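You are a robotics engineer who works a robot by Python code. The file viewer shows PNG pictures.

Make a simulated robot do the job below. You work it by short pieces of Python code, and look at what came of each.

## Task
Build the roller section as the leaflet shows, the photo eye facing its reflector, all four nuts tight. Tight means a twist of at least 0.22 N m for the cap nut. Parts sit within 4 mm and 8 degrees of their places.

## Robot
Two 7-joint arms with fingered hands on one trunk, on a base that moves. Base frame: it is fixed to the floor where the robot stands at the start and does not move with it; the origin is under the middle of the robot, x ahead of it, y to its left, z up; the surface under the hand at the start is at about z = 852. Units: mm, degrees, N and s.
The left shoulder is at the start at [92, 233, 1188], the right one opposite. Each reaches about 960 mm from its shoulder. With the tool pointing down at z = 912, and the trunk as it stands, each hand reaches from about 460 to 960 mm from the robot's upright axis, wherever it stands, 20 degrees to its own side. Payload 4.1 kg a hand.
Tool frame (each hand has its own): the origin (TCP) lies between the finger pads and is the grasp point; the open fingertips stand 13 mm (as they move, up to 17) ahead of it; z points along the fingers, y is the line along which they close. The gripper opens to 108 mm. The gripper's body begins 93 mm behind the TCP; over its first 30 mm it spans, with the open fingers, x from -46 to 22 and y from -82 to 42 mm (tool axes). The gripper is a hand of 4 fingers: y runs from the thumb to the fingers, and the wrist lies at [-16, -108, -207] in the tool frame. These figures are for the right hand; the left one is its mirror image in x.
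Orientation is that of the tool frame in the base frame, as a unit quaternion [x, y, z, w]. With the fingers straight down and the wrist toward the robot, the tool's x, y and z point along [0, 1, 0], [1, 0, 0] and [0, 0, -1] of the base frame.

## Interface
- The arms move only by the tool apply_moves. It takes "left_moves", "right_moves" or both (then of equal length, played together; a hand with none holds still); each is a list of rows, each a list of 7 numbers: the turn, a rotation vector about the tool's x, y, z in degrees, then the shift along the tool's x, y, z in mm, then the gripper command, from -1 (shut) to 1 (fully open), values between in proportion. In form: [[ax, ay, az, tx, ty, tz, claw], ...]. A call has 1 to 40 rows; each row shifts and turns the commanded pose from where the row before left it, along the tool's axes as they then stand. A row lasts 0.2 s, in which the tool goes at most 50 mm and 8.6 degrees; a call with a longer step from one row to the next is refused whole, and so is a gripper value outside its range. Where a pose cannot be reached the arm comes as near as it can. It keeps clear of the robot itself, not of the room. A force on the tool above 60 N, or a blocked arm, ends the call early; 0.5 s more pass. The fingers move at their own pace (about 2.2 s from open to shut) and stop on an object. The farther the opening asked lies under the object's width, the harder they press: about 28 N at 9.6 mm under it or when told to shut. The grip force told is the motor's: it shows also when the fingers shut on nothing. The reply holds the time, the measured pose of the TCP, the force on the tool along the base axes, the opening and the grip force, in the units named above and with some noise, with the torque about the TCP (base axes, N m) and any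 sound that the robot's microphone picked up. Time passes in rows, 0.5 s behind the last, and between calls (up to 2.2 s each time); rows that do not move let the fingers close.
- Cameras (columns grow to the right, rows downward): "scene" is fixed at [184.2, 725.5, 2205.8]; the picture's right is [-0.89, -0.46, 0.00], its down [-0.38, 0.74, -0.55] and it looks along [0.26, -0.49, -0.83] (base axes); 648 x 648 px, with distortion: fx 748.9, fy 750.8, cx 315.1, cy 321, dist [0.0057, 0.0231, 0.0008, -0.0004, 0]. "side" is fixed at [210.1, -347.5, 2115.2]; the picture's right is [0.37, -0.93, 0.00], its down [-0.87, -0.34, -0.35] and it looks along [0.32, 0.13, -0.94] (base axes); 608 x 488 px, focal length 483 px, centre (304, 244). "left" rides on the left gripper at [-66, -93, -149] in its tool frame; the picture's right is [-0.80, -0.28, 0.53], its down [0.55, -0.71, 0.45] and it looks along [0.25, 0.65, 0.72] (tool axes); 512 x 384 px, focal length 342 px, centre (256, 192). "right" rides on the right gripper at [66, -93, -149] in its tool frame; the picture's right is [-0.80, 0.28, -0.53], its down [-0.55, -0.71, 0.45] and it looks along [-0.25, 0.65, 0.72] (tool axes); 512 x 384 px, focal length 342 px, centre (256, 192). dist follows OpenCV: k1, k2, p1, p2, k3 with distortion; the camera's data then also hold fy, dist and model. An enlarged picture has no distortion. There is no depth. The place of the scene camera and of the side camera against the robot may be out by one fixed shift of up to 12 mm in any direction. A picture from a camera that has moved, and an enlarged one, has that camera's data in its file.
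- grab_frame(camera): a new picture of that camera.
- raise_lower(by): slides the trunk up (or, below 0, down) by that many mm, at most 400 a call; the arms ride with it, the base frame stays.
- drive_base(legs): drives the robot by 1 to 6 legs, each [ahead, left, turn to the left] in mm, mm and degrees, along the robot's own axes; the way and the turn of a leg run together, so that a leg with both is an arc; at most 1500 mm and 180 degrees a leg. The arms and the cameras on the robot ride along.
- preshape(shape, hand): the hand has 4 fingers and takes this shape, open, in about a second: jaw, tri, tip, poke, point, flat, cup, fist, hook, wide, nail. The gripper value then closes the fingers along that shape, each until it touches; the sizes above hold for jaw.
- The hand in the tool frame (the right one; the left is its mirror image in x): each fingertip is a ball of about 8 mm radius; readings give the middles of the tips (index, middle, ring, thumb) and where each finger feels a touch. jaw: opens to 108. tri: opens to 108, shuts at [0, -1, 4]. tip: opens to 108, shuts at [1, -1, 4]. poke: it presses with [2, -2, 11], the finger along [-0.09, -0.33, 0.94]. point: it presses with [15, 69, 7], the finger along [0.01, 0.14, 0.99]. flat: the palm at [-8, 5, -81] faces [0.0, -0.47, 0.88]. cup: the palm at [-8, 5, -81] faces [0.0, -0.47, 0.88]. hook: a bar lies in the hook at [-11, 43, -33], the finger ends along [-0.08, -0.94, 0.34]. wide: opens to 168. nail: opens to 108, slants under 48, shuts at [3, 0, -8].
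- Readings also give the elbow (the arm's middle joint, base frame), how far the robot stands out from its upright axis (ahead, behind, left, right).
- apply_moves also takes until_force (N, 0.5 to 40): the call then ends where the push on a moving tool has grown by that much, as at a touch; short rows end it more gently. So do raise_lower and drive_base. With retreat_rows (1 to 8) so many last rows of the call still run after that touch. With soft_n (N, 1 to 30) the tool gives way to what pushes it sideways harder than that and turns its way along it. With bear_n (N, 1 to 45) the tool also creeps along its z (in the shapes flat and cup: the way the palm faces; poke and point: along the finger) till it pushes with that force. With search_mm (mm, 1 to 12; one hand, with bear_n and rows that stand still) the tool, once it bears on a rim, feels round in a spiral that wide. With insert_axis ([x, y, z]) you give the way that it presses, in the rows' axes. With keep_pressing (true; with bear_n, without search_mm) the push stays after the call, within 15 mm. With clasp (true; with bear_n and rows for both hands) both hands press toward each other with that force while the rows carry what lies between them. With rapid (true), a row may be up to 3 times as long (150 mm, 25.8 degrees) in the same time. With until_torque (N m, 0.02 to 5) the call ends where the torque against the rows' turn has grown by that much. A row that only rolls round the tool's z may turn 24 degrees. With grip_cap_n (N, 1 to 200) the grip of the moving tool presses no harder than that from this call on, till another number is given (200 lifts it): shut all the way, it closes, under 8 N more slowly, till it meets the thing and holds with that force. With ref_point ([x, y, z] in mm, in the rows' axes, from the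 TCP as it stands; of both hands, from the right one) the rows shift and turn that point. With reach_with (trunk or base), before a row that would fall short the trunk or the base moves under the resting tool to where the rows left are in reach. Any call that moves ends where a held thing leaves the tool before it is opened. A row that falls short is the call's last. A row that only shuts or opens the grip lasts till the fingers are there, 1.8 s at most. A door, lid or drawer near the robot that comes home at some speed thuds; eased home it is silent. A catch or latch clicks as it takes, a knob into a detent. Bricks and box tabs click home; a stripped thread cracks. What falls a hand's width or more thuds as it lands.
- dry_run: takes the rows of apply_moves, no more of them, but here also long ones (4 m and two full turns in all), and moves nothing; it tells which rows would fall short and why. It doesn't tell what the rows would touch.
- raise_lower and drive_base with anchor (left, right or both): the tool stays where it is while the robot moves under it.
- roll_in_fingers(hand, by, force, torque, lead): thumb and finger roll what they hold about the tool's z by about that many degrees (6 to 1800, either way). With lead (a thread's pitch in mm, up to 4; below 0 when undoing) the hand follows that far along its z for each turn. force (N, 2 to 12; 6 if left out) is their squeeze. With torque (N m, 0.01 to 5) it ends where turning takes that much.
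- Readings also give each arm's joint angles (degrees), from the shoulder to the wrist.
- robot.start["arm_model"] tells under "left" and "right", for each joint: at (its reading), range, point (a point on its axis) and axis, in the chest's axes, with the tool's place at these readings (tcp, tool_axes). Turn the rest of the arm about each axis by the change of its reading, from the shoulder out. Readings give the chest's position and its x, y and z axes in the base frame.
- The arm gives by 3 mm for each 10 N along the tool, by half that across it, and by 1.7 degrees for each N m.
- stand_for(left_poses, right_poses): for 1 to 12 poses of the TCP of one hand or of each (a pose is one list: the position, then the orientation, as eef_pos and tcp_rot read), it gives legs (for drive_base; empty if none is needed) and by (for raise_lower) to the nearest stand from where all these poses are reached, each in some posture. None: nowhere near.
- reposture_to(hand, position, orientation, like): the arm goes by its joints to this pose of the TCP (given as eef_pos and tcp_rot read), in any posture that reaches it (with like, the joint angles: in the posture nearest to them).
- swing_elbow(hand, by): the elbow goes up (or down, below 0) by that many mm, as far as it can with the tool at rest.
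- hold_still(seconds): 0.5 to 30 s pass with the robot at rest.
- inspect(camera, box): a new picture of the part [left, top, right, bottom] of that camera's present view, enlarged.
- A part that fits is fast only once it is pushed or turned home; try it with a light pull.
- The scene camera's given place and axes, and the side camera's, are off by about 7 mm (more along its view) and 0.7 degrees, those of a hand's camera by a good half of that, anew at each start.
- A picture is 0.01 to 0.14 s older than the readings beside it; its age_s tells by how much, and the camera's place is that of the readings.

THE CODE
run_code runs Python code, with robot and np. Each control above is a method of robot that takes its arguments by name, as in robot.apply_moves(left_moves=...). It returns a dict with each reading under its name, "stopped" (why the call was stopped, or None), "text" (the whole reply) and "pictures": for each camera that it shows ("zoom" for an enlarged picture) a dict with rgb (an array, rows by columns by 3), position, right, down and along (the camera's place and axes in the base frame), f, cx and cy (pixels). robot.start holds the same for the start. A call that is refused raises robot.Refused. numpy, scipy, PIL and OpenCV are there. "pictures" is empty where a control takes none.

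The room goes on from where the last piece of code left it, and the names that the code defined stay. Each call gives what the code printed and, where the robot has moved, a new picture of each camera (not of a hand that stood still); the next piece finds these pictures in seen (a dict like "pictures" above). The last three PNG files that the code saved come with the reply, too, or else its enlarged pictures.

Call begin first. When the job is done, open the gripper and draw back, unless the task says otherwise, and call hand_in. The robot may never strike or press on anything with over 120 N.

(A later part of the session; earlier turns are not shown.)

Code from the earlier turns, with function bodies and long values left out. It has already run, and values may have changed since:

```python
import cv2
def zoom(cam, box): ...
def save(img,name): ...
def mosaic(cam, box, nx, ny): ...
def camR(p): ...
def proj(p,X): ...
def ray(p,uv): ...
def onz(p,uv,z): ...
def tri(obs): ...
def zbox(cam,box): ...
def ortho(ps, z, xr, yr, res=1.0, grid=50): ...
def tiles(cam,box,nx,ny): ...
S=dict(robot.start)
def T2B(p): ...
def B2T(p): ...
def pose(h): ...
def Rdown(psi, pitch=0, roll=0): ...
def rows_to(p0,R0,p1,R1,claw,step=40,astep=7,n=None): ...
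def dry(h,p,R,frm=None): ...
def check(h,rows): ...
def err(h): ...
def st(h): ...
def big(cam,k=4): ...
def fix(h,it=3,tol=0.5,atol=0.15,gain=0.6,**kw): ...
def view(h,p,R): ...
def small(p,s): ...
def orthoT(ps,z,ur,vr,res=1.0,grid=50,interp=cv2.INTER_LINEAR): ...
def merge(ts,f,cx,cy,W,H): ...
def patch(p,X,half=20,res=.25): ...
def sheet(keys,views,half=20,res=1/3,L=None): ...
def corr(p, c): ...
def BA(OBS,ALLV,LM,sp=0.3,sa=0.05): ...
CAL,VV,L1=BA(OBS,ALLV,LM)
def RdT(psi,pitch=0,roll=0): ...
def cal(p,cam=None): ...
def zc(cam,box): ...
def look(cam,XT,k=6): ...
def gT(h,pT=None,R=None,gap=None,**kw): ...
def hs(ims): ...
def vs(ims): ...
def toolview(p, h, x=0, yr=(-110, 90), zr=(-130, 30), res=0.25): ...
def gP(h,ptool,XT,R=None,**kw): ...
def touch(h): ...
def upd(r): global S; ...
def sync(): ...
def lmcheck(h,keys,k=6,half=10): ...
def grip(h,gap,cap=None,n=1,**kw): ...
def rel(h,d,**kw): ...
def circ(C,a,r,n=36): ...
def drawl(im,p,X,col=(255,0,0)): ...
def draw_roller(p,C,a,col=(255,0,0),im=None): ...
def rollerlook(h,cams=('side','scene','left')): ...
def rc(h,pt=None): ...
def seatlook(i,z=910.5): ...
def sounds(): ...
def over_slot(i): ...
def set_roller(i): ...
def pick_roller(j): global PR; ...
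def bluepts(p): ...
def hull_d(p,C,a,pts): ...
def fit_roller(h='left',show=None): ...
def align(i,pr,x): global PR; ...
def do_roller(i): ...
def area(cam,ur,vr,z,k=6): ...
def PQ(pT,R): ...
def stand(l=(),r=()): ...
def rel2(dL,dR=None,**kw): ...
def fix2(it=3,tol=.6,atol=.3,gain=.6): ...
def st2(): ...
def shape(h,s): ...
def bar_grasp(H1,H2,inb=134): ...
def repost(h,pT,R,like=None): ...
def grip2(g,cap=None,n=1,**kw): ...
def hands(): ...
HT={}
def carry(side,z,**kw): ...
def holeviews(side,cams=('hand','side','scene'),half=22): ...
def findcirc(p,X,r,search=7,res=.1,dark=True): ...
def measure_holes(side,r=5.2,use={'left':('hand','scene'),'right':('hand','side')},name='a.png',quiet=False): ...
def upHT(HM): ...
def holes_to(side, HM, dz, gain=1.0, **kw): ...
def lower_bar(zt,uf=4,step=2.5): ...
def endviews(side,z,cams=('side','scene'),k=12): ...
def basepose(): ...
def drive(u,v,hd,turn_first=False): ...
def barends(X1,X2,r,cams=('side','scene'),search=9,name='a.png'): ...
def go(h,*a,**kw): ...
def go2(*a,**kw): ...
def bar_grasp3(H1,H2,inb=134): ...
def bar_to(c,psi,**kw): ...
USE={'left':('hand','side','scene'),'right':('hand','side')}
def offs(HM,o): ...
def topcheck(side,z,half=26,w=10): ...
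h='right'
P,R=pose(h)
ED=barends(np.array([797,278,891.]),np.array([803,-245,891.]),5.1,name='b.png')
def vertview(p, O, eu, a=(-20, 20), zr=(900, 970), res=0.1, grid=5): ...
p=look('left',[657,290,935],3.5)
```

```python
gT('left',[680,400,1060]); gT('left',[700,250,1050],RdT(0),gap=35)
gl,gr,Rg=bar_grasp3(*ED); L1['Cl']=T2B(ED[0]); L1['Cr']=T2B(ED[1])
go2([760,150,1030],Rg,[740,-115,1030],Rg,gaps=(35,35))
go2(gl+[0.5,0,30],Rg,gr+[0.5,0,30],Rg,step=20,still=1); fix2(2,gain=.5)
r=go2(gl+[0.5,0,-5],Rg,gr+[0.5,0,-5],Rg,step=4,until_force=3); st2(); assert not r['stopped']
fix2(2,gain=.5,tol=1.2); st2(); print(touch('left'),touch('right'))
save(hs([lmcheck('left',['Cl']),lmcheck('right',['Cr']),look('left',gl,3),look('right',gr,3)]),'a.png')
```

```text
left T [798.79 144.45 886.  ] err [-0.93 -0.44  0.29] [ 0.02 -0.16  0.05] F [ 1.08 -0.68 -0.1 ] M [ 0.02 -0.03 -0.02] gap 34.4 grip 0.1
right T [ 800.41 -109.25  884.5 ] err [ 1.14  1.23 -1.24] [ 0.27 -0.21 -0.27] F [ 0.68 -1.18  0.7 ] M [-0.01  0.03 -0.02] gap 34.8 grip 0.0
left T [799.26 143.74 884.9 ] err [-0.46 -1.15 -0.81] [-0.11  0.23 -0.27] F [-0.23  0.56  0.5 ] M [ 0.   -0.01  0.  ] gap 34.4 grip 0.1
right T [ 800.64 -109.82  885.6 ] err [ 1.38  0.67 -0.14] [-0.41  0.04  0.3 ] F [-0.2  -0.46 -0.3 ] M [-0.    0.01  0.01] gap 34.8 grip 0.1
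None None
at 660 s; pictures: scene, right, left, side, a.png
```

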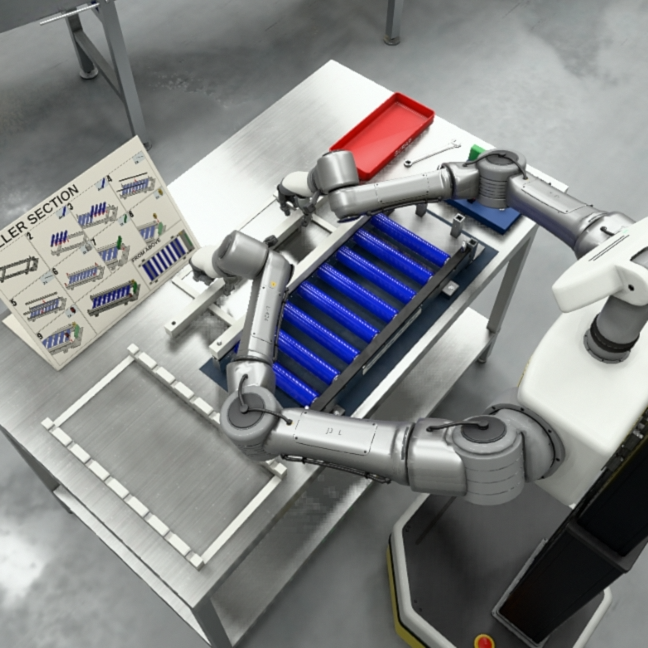

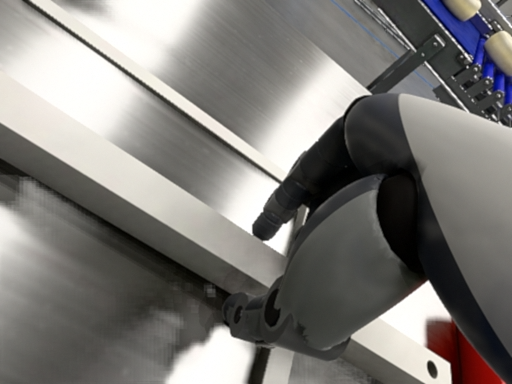

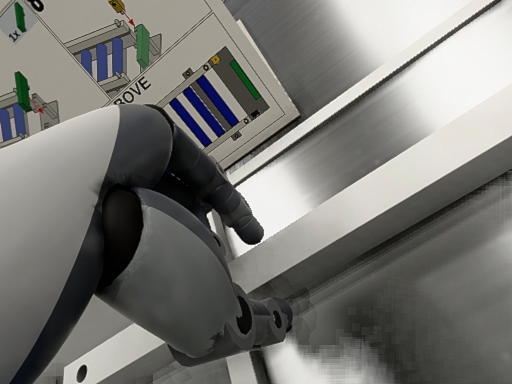

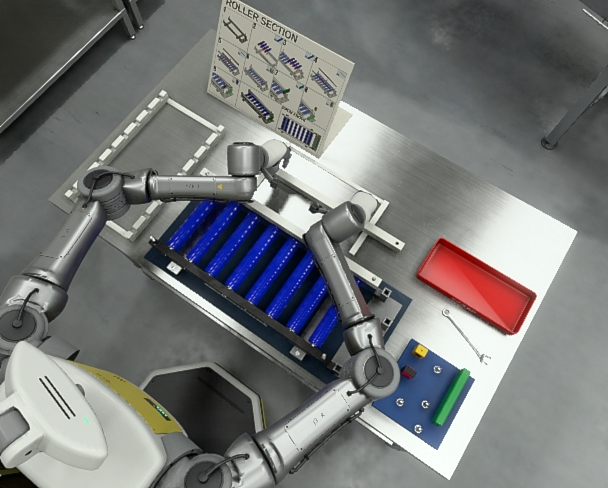

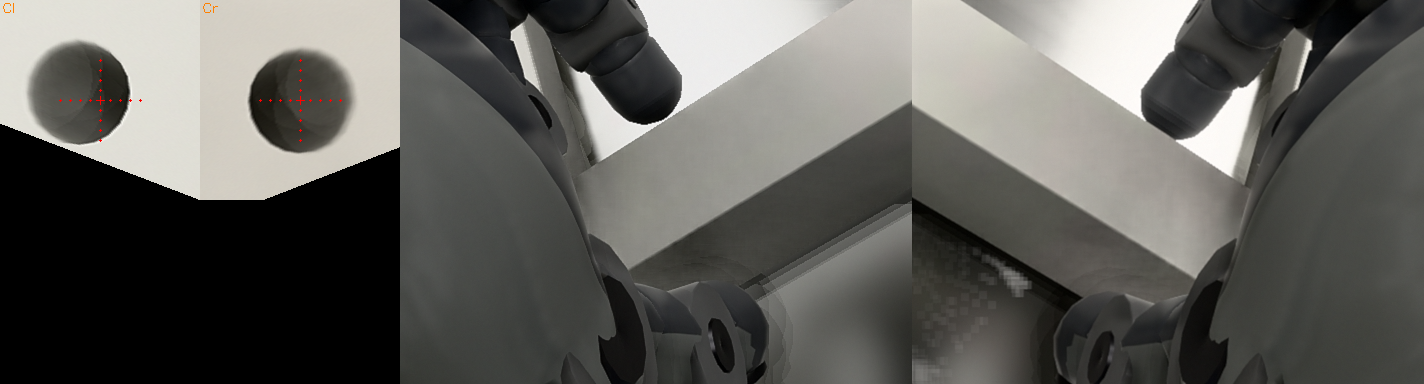

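```python
grip2(8,cap=14,n=3); hands()
rel2([0,0,12],step=3,still=3); hands()
rel2([0,0,125],step=15); bar_to([620,16,1022],0,step=15,still=1)
drive(-125,14,0); hands()
bar_to([432.5,14.6,1022],0,step=12); bar_to([432.5,14.6,994],0,step=6,still=3); hands()
HT['left']=np.array([135,-0.5,-6.]); HT['right']=np.array([-134,-.5,-5.5])
im,HV=holeviews('N'); save(im,'b.png')
HM=measure_holes('N',r=5.05,use=USE); upHT(HM)
```

```text
left T [799.36 143.76 884.7 ] err [-0.36 -1.13 -1.01] [-0.11  0.23 -0.27] F [-0.99  0.29  0.1 ] M [-0.01 -0.01  0.02] gap 21.1 grip 14.0
   tips [-1.0, 16.9, 4.3] [-0.2, -15.9, 2.3] touch [[-0.6, 11.8, 3.6], None, None, [0.7, -10.4, 1.7]] meanF [-0.01, 0.51, 0.34]
right T [ 799.43 -110.81  886.2 ] err [ 0.17 -0.32  0.46] [-0.48 -0.05  0.3 ] F [ 0.38 -0.32  0.7 ] M [-0.02 -0.    0.  ] gap 17.4 grip 13.8
   tips [1.3, 13.8, 3.8] [-1.8, -18.3, 2.6] touch [[0.9, 10.2, 4.6], None, None, [-0.9, -11.4, 3.4]] meanF [-0.09, -0.1, 0.07]
left T [799.68 143.22 898.5 ] err [-0.03 -1.67  0.79] [-0.11  0.23 -0.27] F [-0.34 -1.21 -2.2 ] M [ 0.03  0.02 -0.03] gap 21.3 grip 13.9
   tips [-1.0, 16.9, 4.3] [-0.2, -15.9, 2.3] touch [[-0.1, 11.6, 4.5], None, None, [0.0, -9.6, 2.9]] meanF [-0.22, 0.09, -1.45]
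right T [ 798.66 -110.58  897.9 ] err [-0.6  -0.09  0.16] [-0.41  0.04  0.05] F [ 0.34 -0.13 -1.5 ] M [-0.01 -0.01 -0.07] gap 17.3 grip 13.6
   tips [1.3, 13.8, 3.8] [0.0, -18.0, 3.3] touch [[0.9, 10.2, 3.9], None, None, [-1.3, -11.9, 3.6]] meanF [-0.02, 0.28, -1.49]
None [-123.61   12.6     0.06] []
left T [ 489.62  147.19 1021.9 ] err [0. 0. 0.] [0. 0. 0.] F [ 0.03  1.65 -1.9 ] M [-0.03  0.03 -0.03] gap 21.3 grip 14.3
   tips [-1.7, 16.8, 4.0] [0.3, -16.2, 3.0] touch [[-0.7, 12.3, 3.0], None, None, [-0.8, -9.7, 2.7]] meanF None
right T [ 495.35 -107.01 1021.2 ] err [0. 0. 0.] [0. 0. 0.] F [ 0.4  -3.09 -1.6 ] M [-0.01 -0.    0.01] gap 17.3 grip 14.2
   tips [0.5, 15.2, 4.9] [0.0, -18.0, 3.3] touch [[0.9, 10.3, 4.1], None, None, [-2.0, -11.3, 3.7]] meanF None
left T [432.61 142.17 994.4 ] err [0.11 0.44 0.4 ] [-0.11  0.23 -0.12] F [-0.39  1.25 -2.  ] M [0.03 0.01 0.01] gap 21.2 grip 14.7
   tips [-0.8, 17.6, 3.2] [0.3, -16.2, 3.0] touch [[-1.0, 12.1, 3.2], None, None, [0.5, -10.4, 3.0]] meanF [0.6, 1.48, -1.85]
right T [ 432.64 -113.12  993.  ] err [ 0.14 -0.59 -1.  ] [-0.23 -0.11  0.11] F [-0.06 -1.55 -1.  ] M [-0.07 -0.03 -0.01] gap 17.4 grip 14.1
   tips [0.5, 15.2, 4.9] [0.0, -18.0, 3.3] touch [[1.3, 10.0, 5.0], None, None, [-0.6, -12.0, 3.3]] meanF [-0.27, -1.45, -1.54]
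left hand [ 4.12 -0.89 36.45] 0.224
left side [ 4.02  0.61 36.45] 0.224
left scene [ 4.12  0.41 36.45] 0.224
left hole - stud [ 4.3   0.36 35.96] [0.44, 0.5, 0.14] in tool [134.56   3.38  -5.52]
right hand [-3.61  3.05 35.34] 0.224
right side [-2.31  0.35 35.34] 0.224
right hole - stud [-2.21  0.37 33.39] [0.17, 0.17] in tool [-133.77   -3.11   -3.55]
spacing 523.67
at 675 s; pictures: scene, right, left, side, b.png, a.png
```

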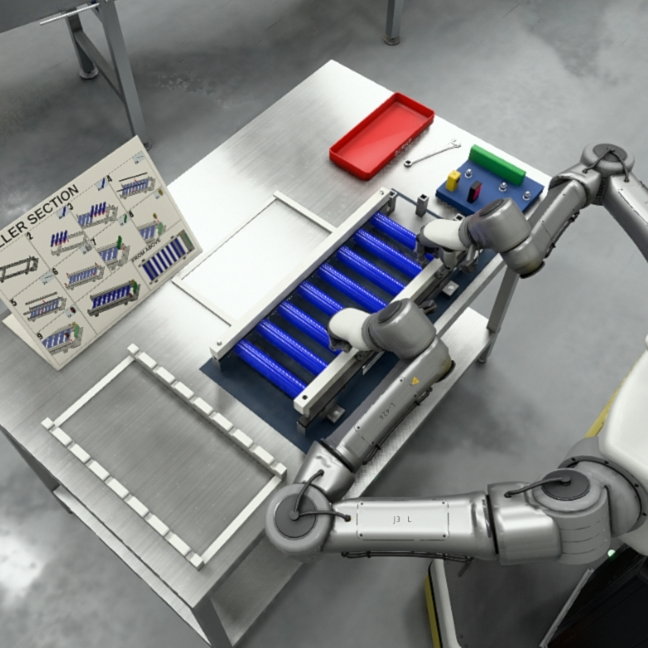

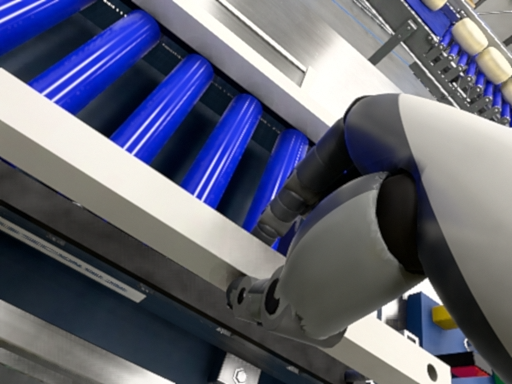

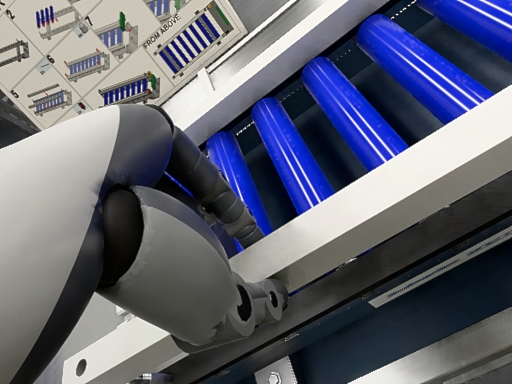

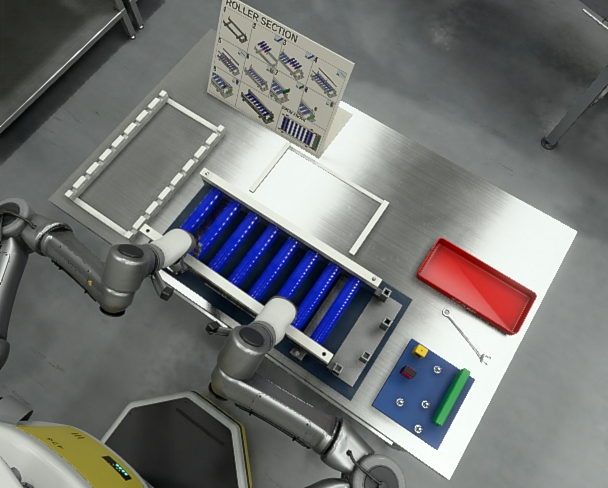

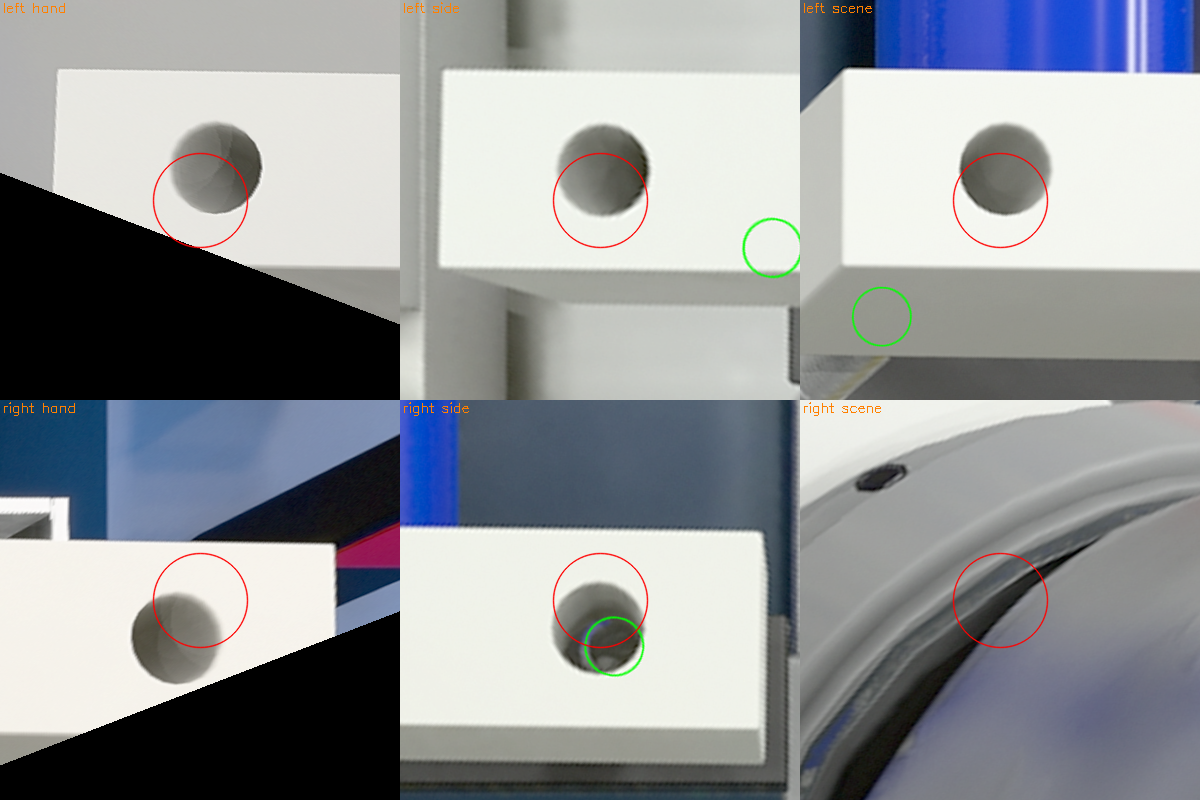

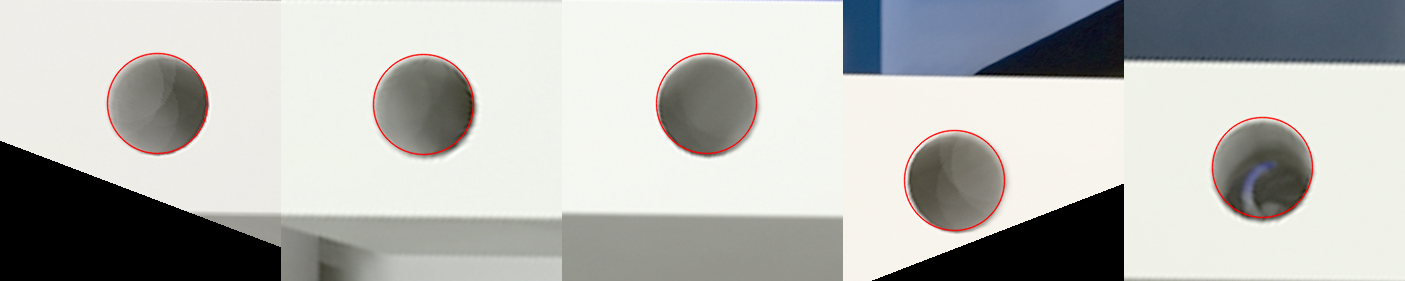

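```python
holes_to('N',offs(HM,[.2,0,0]),32.5,gain=.85,step=1.5,still=2); HM=measure_holes('N',r=5.05,use=USE,quiet=True); upHT(HM)
holes_to('N',offs(HM,[.2,0,0]),30.2,gain=.6,step=1.5,still=2); HM=measure_holes('N',r=5.05,use=USE,quiet=True); upHT(HM)
```

```text
left hole - stud [ 1.21  0.53 32.7 ] [0.76, 0.39, 0.47] in tool [134.33   2.13  -5.46]
right hole - stud [-0.83  0.46 34.56] [0.25, 0.25] in tool [-133.8    -1.8    -4.72]
spacing 523.71
left hole - stud [ 0.8   0.03 30.12] [0.16, 0.17, 0.03] in tool [134.67   1.83  -5.48]
right hole - stud [-0.32 -0.15 28.99] [0.54, 0.54] in tool [-133.6    -1.78   -5.25]
spacing 523.81
at 678 s; pictures: scene, right, left, side, a.png
```

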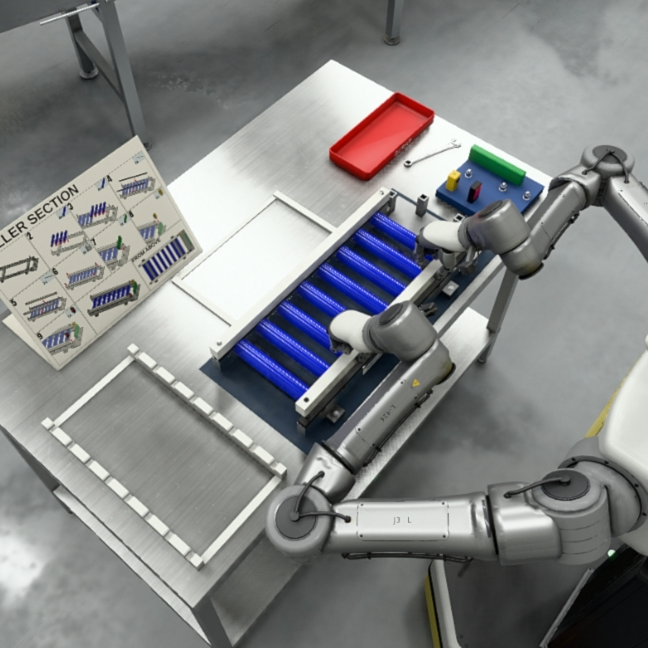

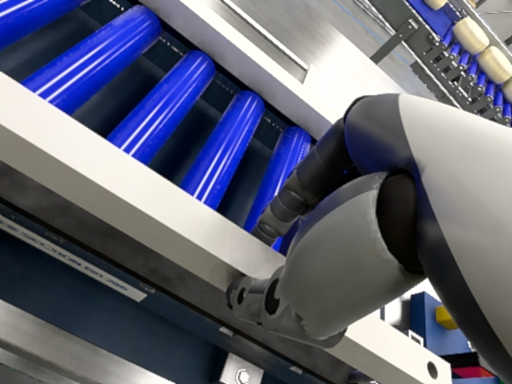

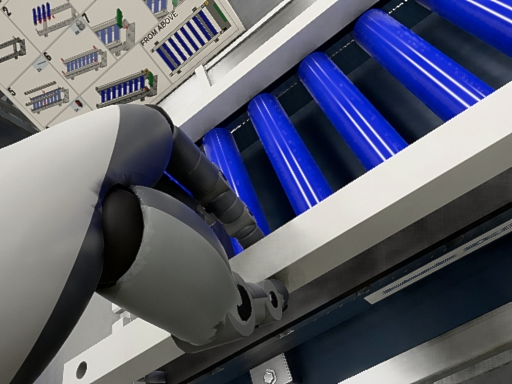

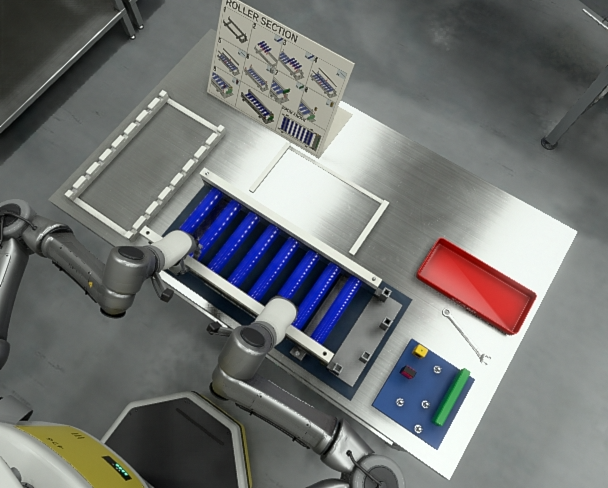

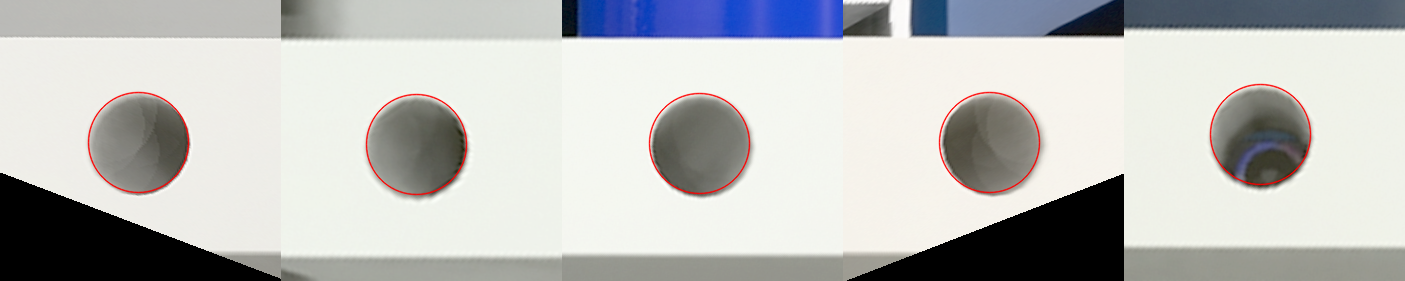

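```python
r=holes_to('N',offs(HM,[.2,0,0]),17,gain=.6,step=1.2,until_force=3); hands()
HM=measure_holes('N',r=5.05,use=USE,quiet=True); upHT(HM)
```

```text
left T [429.62 142.21 976.  ] err [-0.33  1.05  0.6 ] [-0.11  0.23 -0.12] F [-0.06 -1.55 -1.9 ] M [-0.02  0.03  0.04] gap 21.4 grip 14.5
   tips [-0.8, 17.6, 3.2] [0.3, -16.2, 3.0] touch [[-0.8, 12.4, 3.0], None, None, [0.3, -9.4, 3.2]] meanF None
right T [ 433.29 -113.28  975.5 ] err [-0.29 -0.18 -0.79] [-0.23 -0.11  0.11] F [ 0.36 -0.23 -1.2 ] M [-0.01  0.01  0.03] gap 17.4 grip 13.7
   tips [0.5, 15.2, 4.9] [0.0, -18.0, 3.3] touch [[1.1, 9.9, 4.7], None, None, [-0.3, -10.9, 2.9]] meanF None
left hole - stud [ 0.88  0.26 16.87] [0.51, 0.24, 0.31] in tool [134.43   2.95  -4.83]
right hole - stud [ 0.51  0.54 17.68] [0.48, 0.48] in tool [-133.45   -1.03   -5.34]
spacing 523.35
at 681 s; pictures: scene, right, left, side, a.png
```

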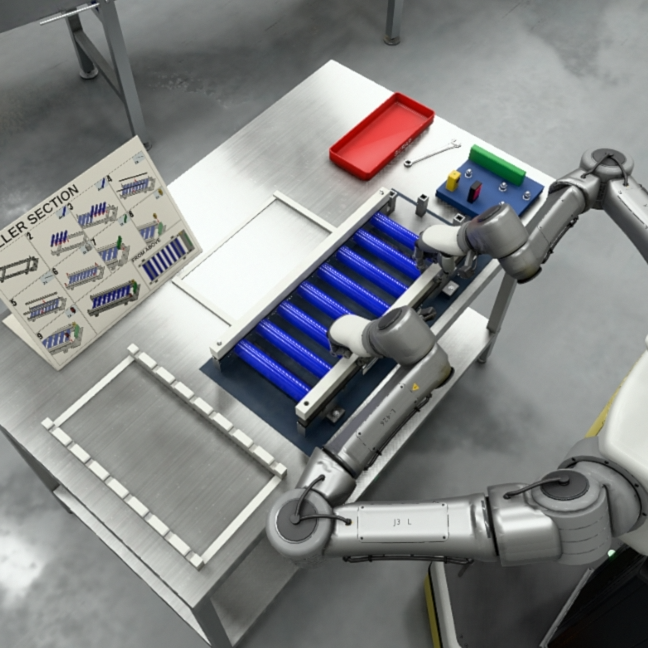

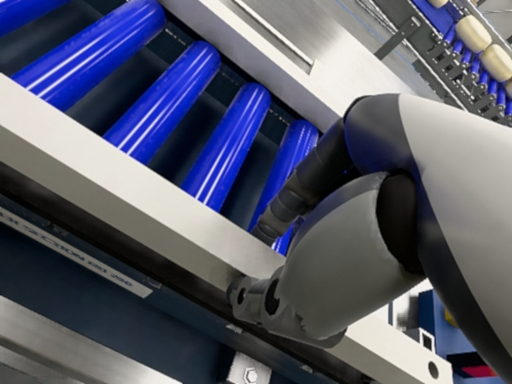

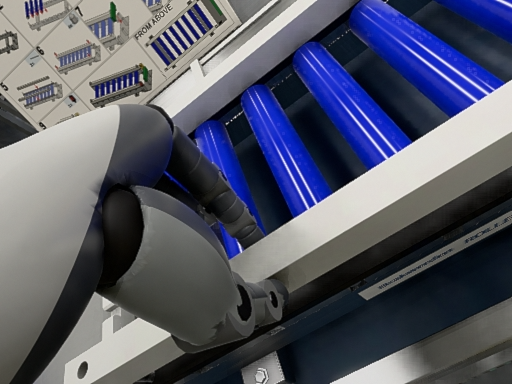

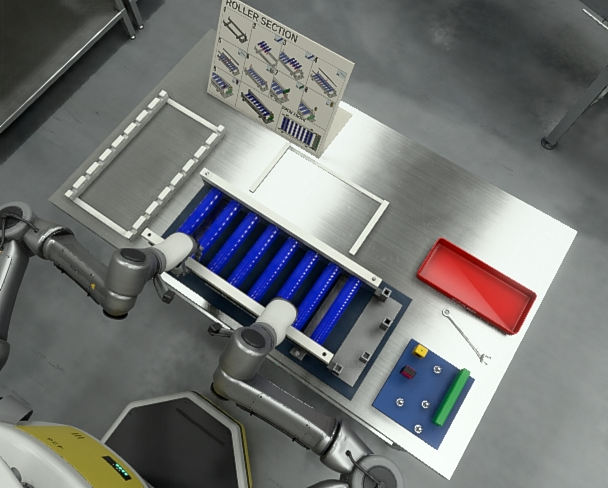

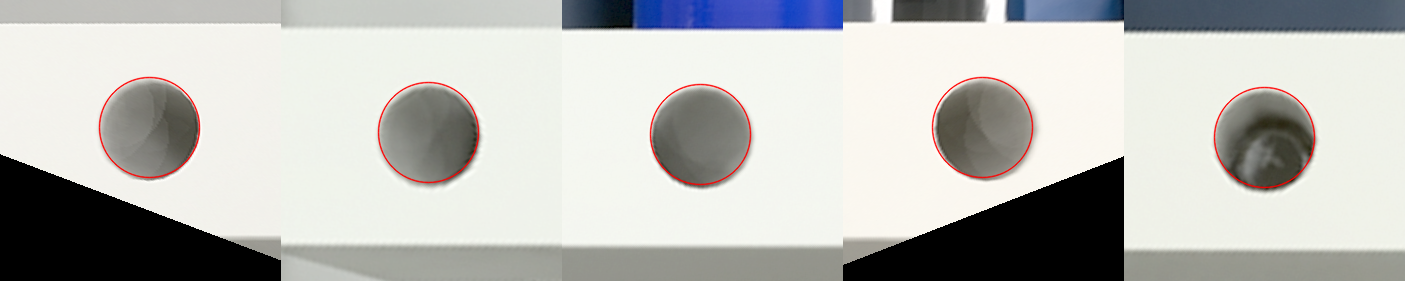

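```python
rel2([-.8,-.2,-1],[-.8,-.2,-1]); r=lower_bar(943,uf=5,step=2)
save(vs([endviews('N',945),hs([look('left',[432,120,935],2),look('right',[432,-90,935],2)])]),'a.png')
```

```text
STOPPED: stopped in row 16 (right hand): the force on the tool changed by as much as was asked; the commanded pose now lies on the row's line, as far along as the tool got
left T [429.92 141.36 950.1 ] err [0. 0. 0.] [0. 0. 0.] F [ 2.   -0.67 -1.4 ] M [-0.02 -0.02  0.05] gap 21.7 grip 14.0
   tips [-0.8, 17.6, 3.2] [0.3, -16.2, 3.0] touch [[-1.2, 11.8, 1.7], None, None, [0.1, -9.1, 3.4]] meanF None
right T [ 431.14 -114.18  948.6 ] err [0. 0. 0.] [0. 0. 0.] F [-0.29 -0.07  0.7 ] M [-0.   -0.04 -0.01] gap 16.7 grip 13.5
   tips [1.0, 14.7, 4.7] [0.0, -18.0, 3.3] touch [[1.2, 8.9, 5.0], None, None, [-0.6, -11.4, 1.7]] meanF None
at 685 s; pictures: scene, right, left, side, a.png
```

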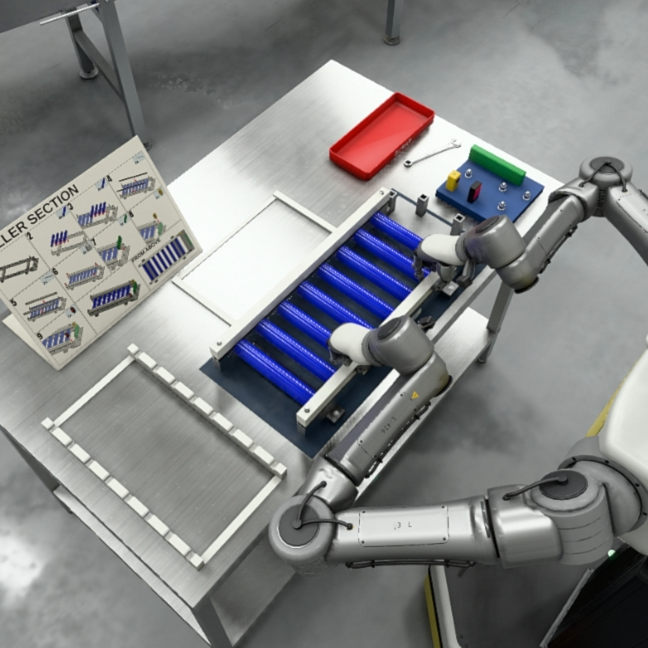

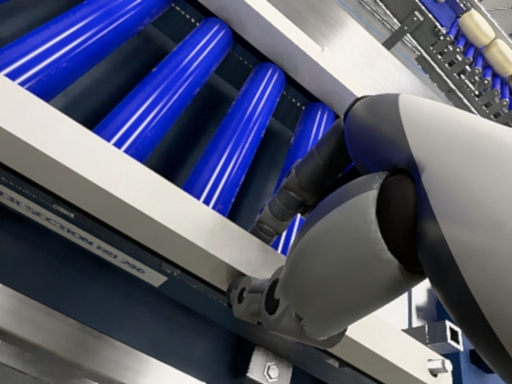

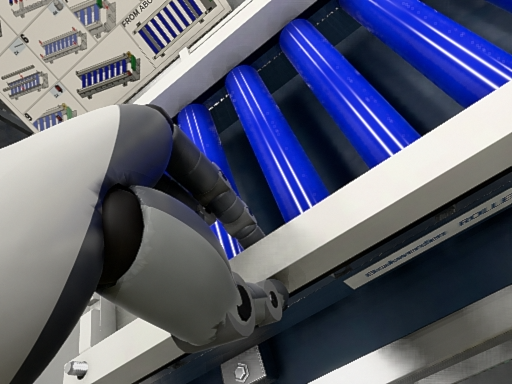

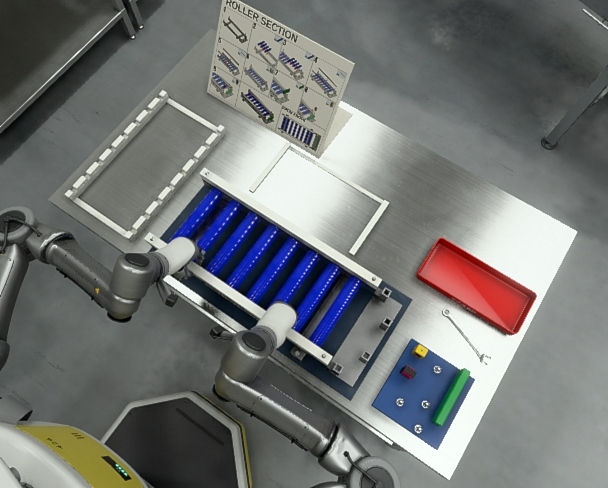

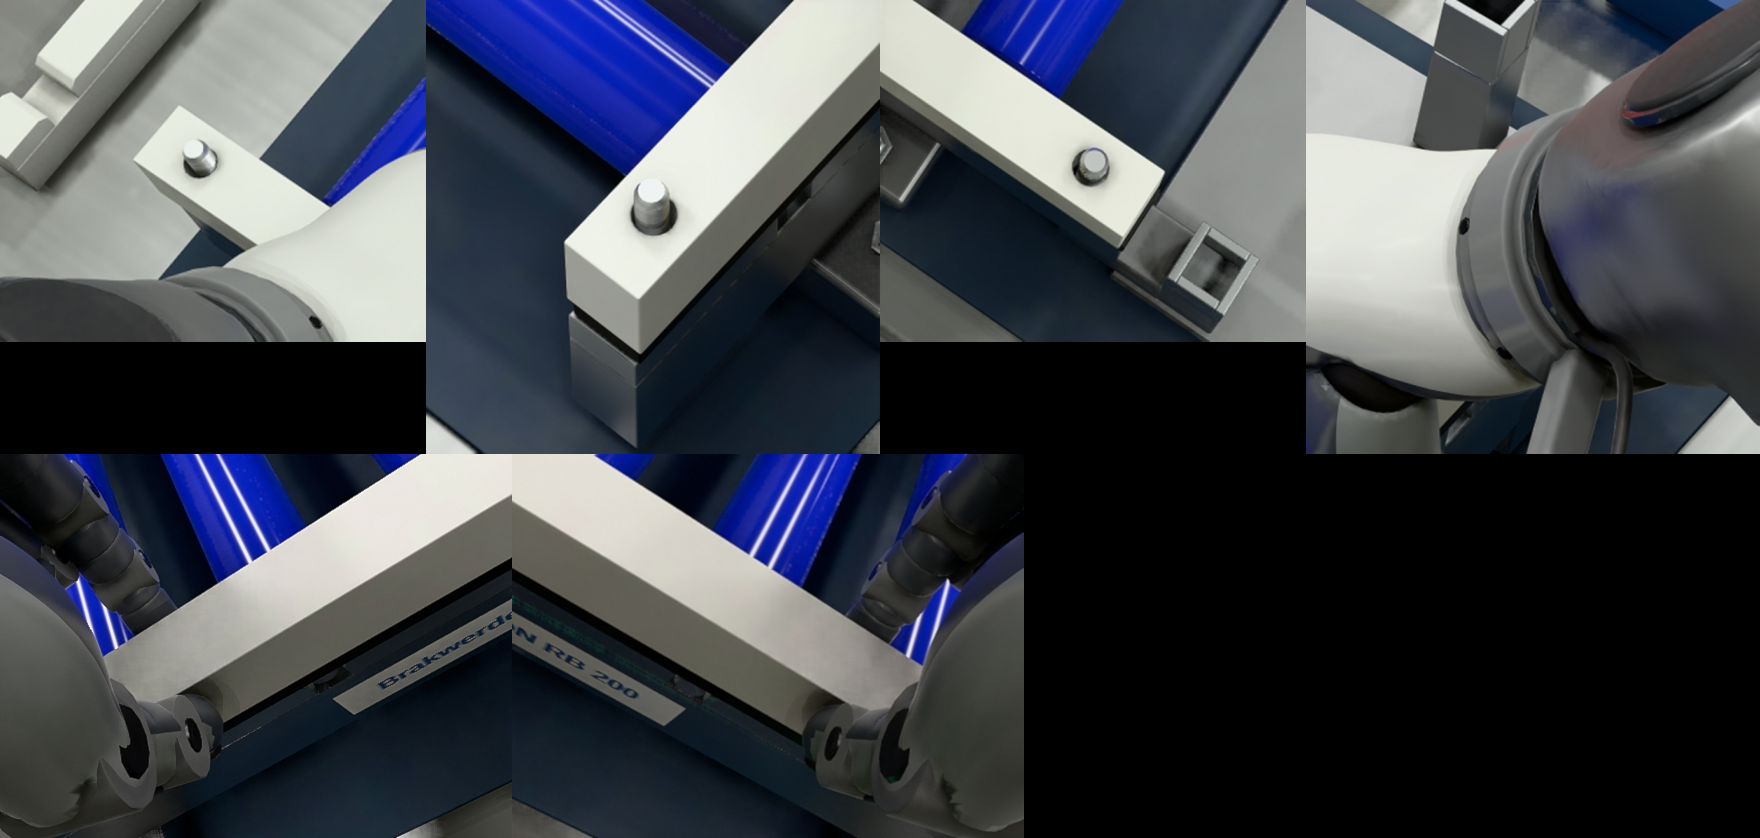

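```python
grip2(35,n=2); print(sounds()); rel2([0,0,22],step=6); rel2([15,0,90],step=30)
go2([450,600,1100],RdT(0),[500,-120,1100],RdT(0))
gT('right',[560,-120,1120],RdT(0))
save(vs([topcheck('N',953.3,w=11)]),'b.png')
gT('right',[480,-700,1100],RdT(40))
B1_=area('side',(380,620),(-620,-390),890,6); B2_=area('scene',(380,620),(-620,-390),890,6); B3_=area('right',(380,620),(-620,-390),890,3)
save(hs([orthoT(b,880,(380,620),(-620,-380),.4,grid=20) for b in (B1_,B2_,B3_)]),'a.png')
```

```text
[]
at 699 s; pictures: scene, right, left, side, b.png, a.png
```

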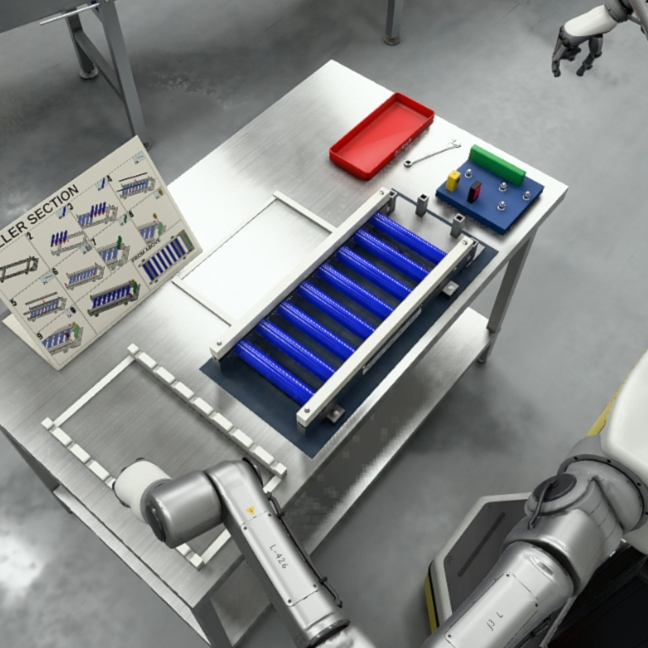

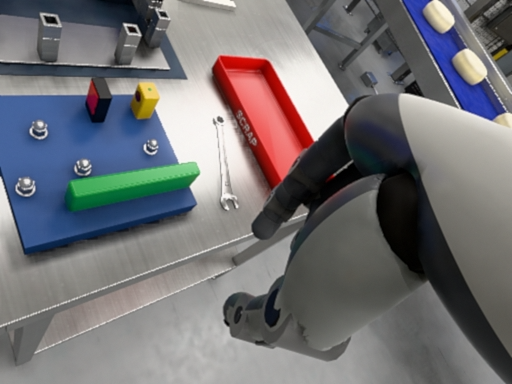

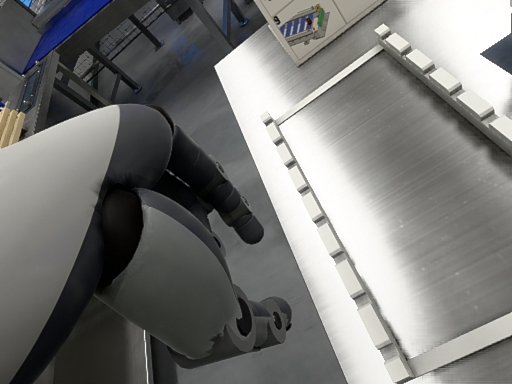

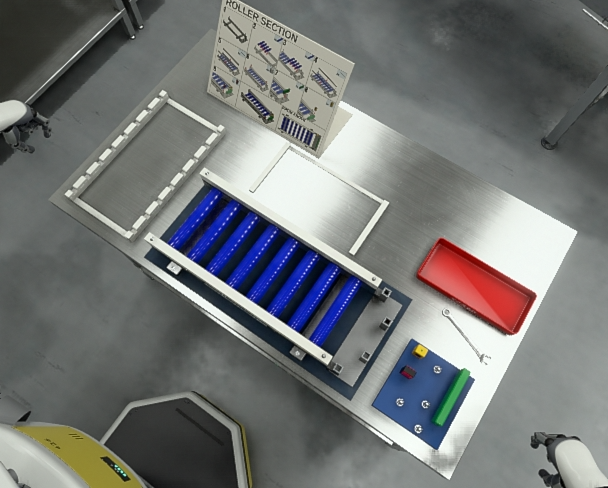

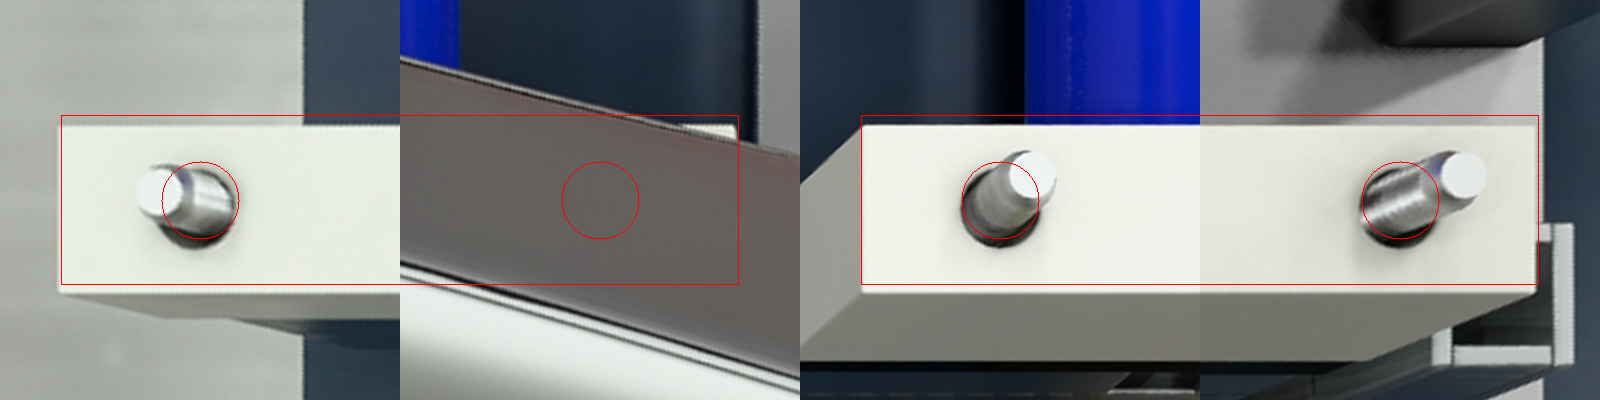

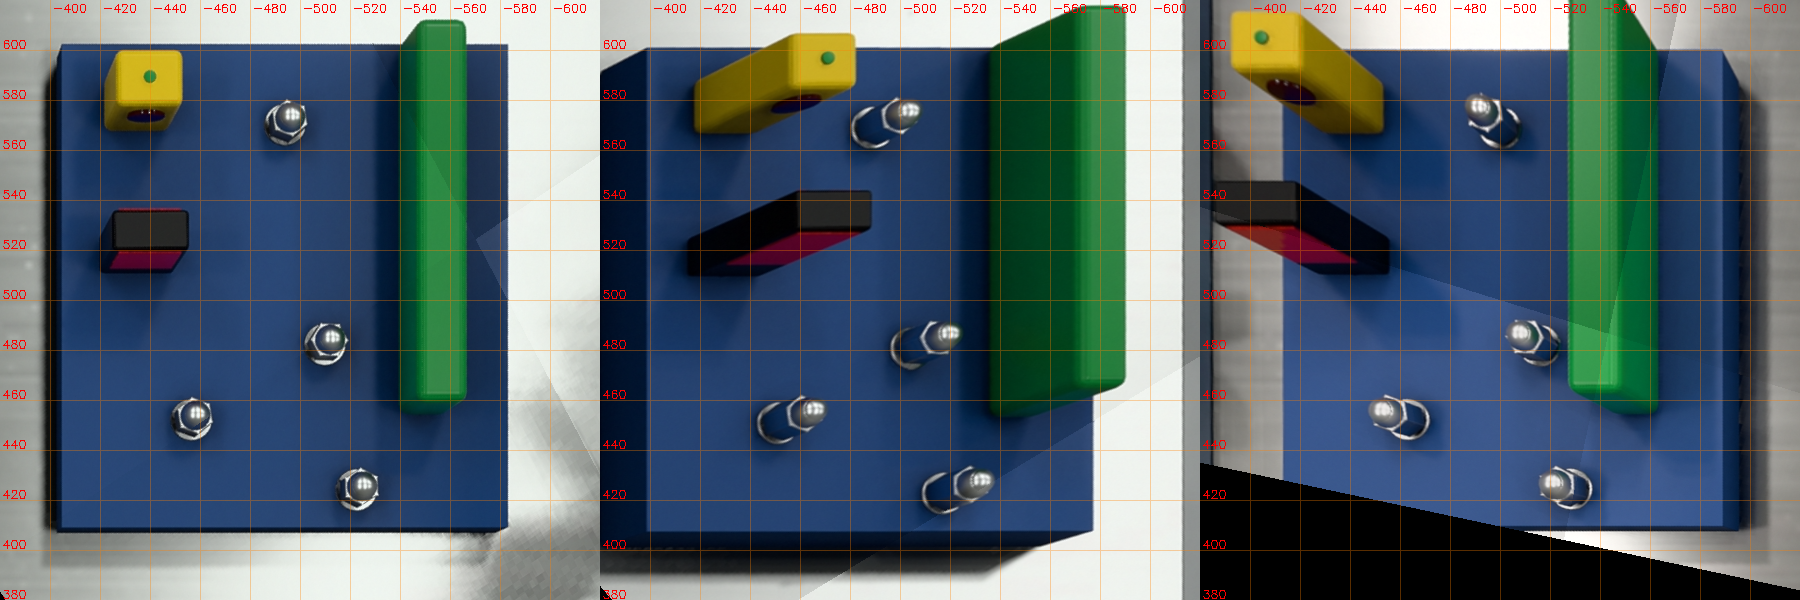

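```python
NUT=[np.array([450.5,-456,872.3]),np.array([422.3,-521.5,872.3]),np.array([481,-508.5,872.3]),np.array([568.5,-493,872.3])]
def gridpatch(p,XT,half=14,res=.07,tick=2):
    im=patch(p,T2B(XT),half,res); c=im.shape[0]//2
    for j in range(-int(half/tick),int(half/tick)+1):
        o=int(round(j*tick/res)); cv2.drawMarker(im,(c+o,c),(255,0,0),cv2.MARKER_CROSS,3 if j else 11,1); cv2.drawMarker(im,(c,c+o),(255,0,0),cv2.MARKER_CROSS,3,1)
    return im
rows=[]
NV={}
for c in ('side','scene','right'):
    row=[]
    for i,n in enumerate(NUT):
        p=look(c,n+[0,0,10],20 if c!='right' else 8); NV[c,i]=p; row.append(gridpatch(p,n+[0,0,1.]))
    rows.append(hs(row))
save(vs(rows),'a.png')
p=NV['right',0]; d=B2T(p['position'])-NUT[0]; d[2]=0; d/=np.linalg.norm(d)
p2=NV['scene',0]; d2=B2T(p2['position'])-NUT[0]; d2[2]=0; d2/=np.linalg.norm(d2)
save(hs([vertview(p,NUT[0],[-d[1],d[0]],(-14,14),(864,900),.07,2),vertview(p2,NUT[0],[-d2[1],d2[0]],(-14,14),(864,900),.07,2),NV['right',0]]),'b.png')
```

```text
at 699 s; pictures: a.png, b.png
```

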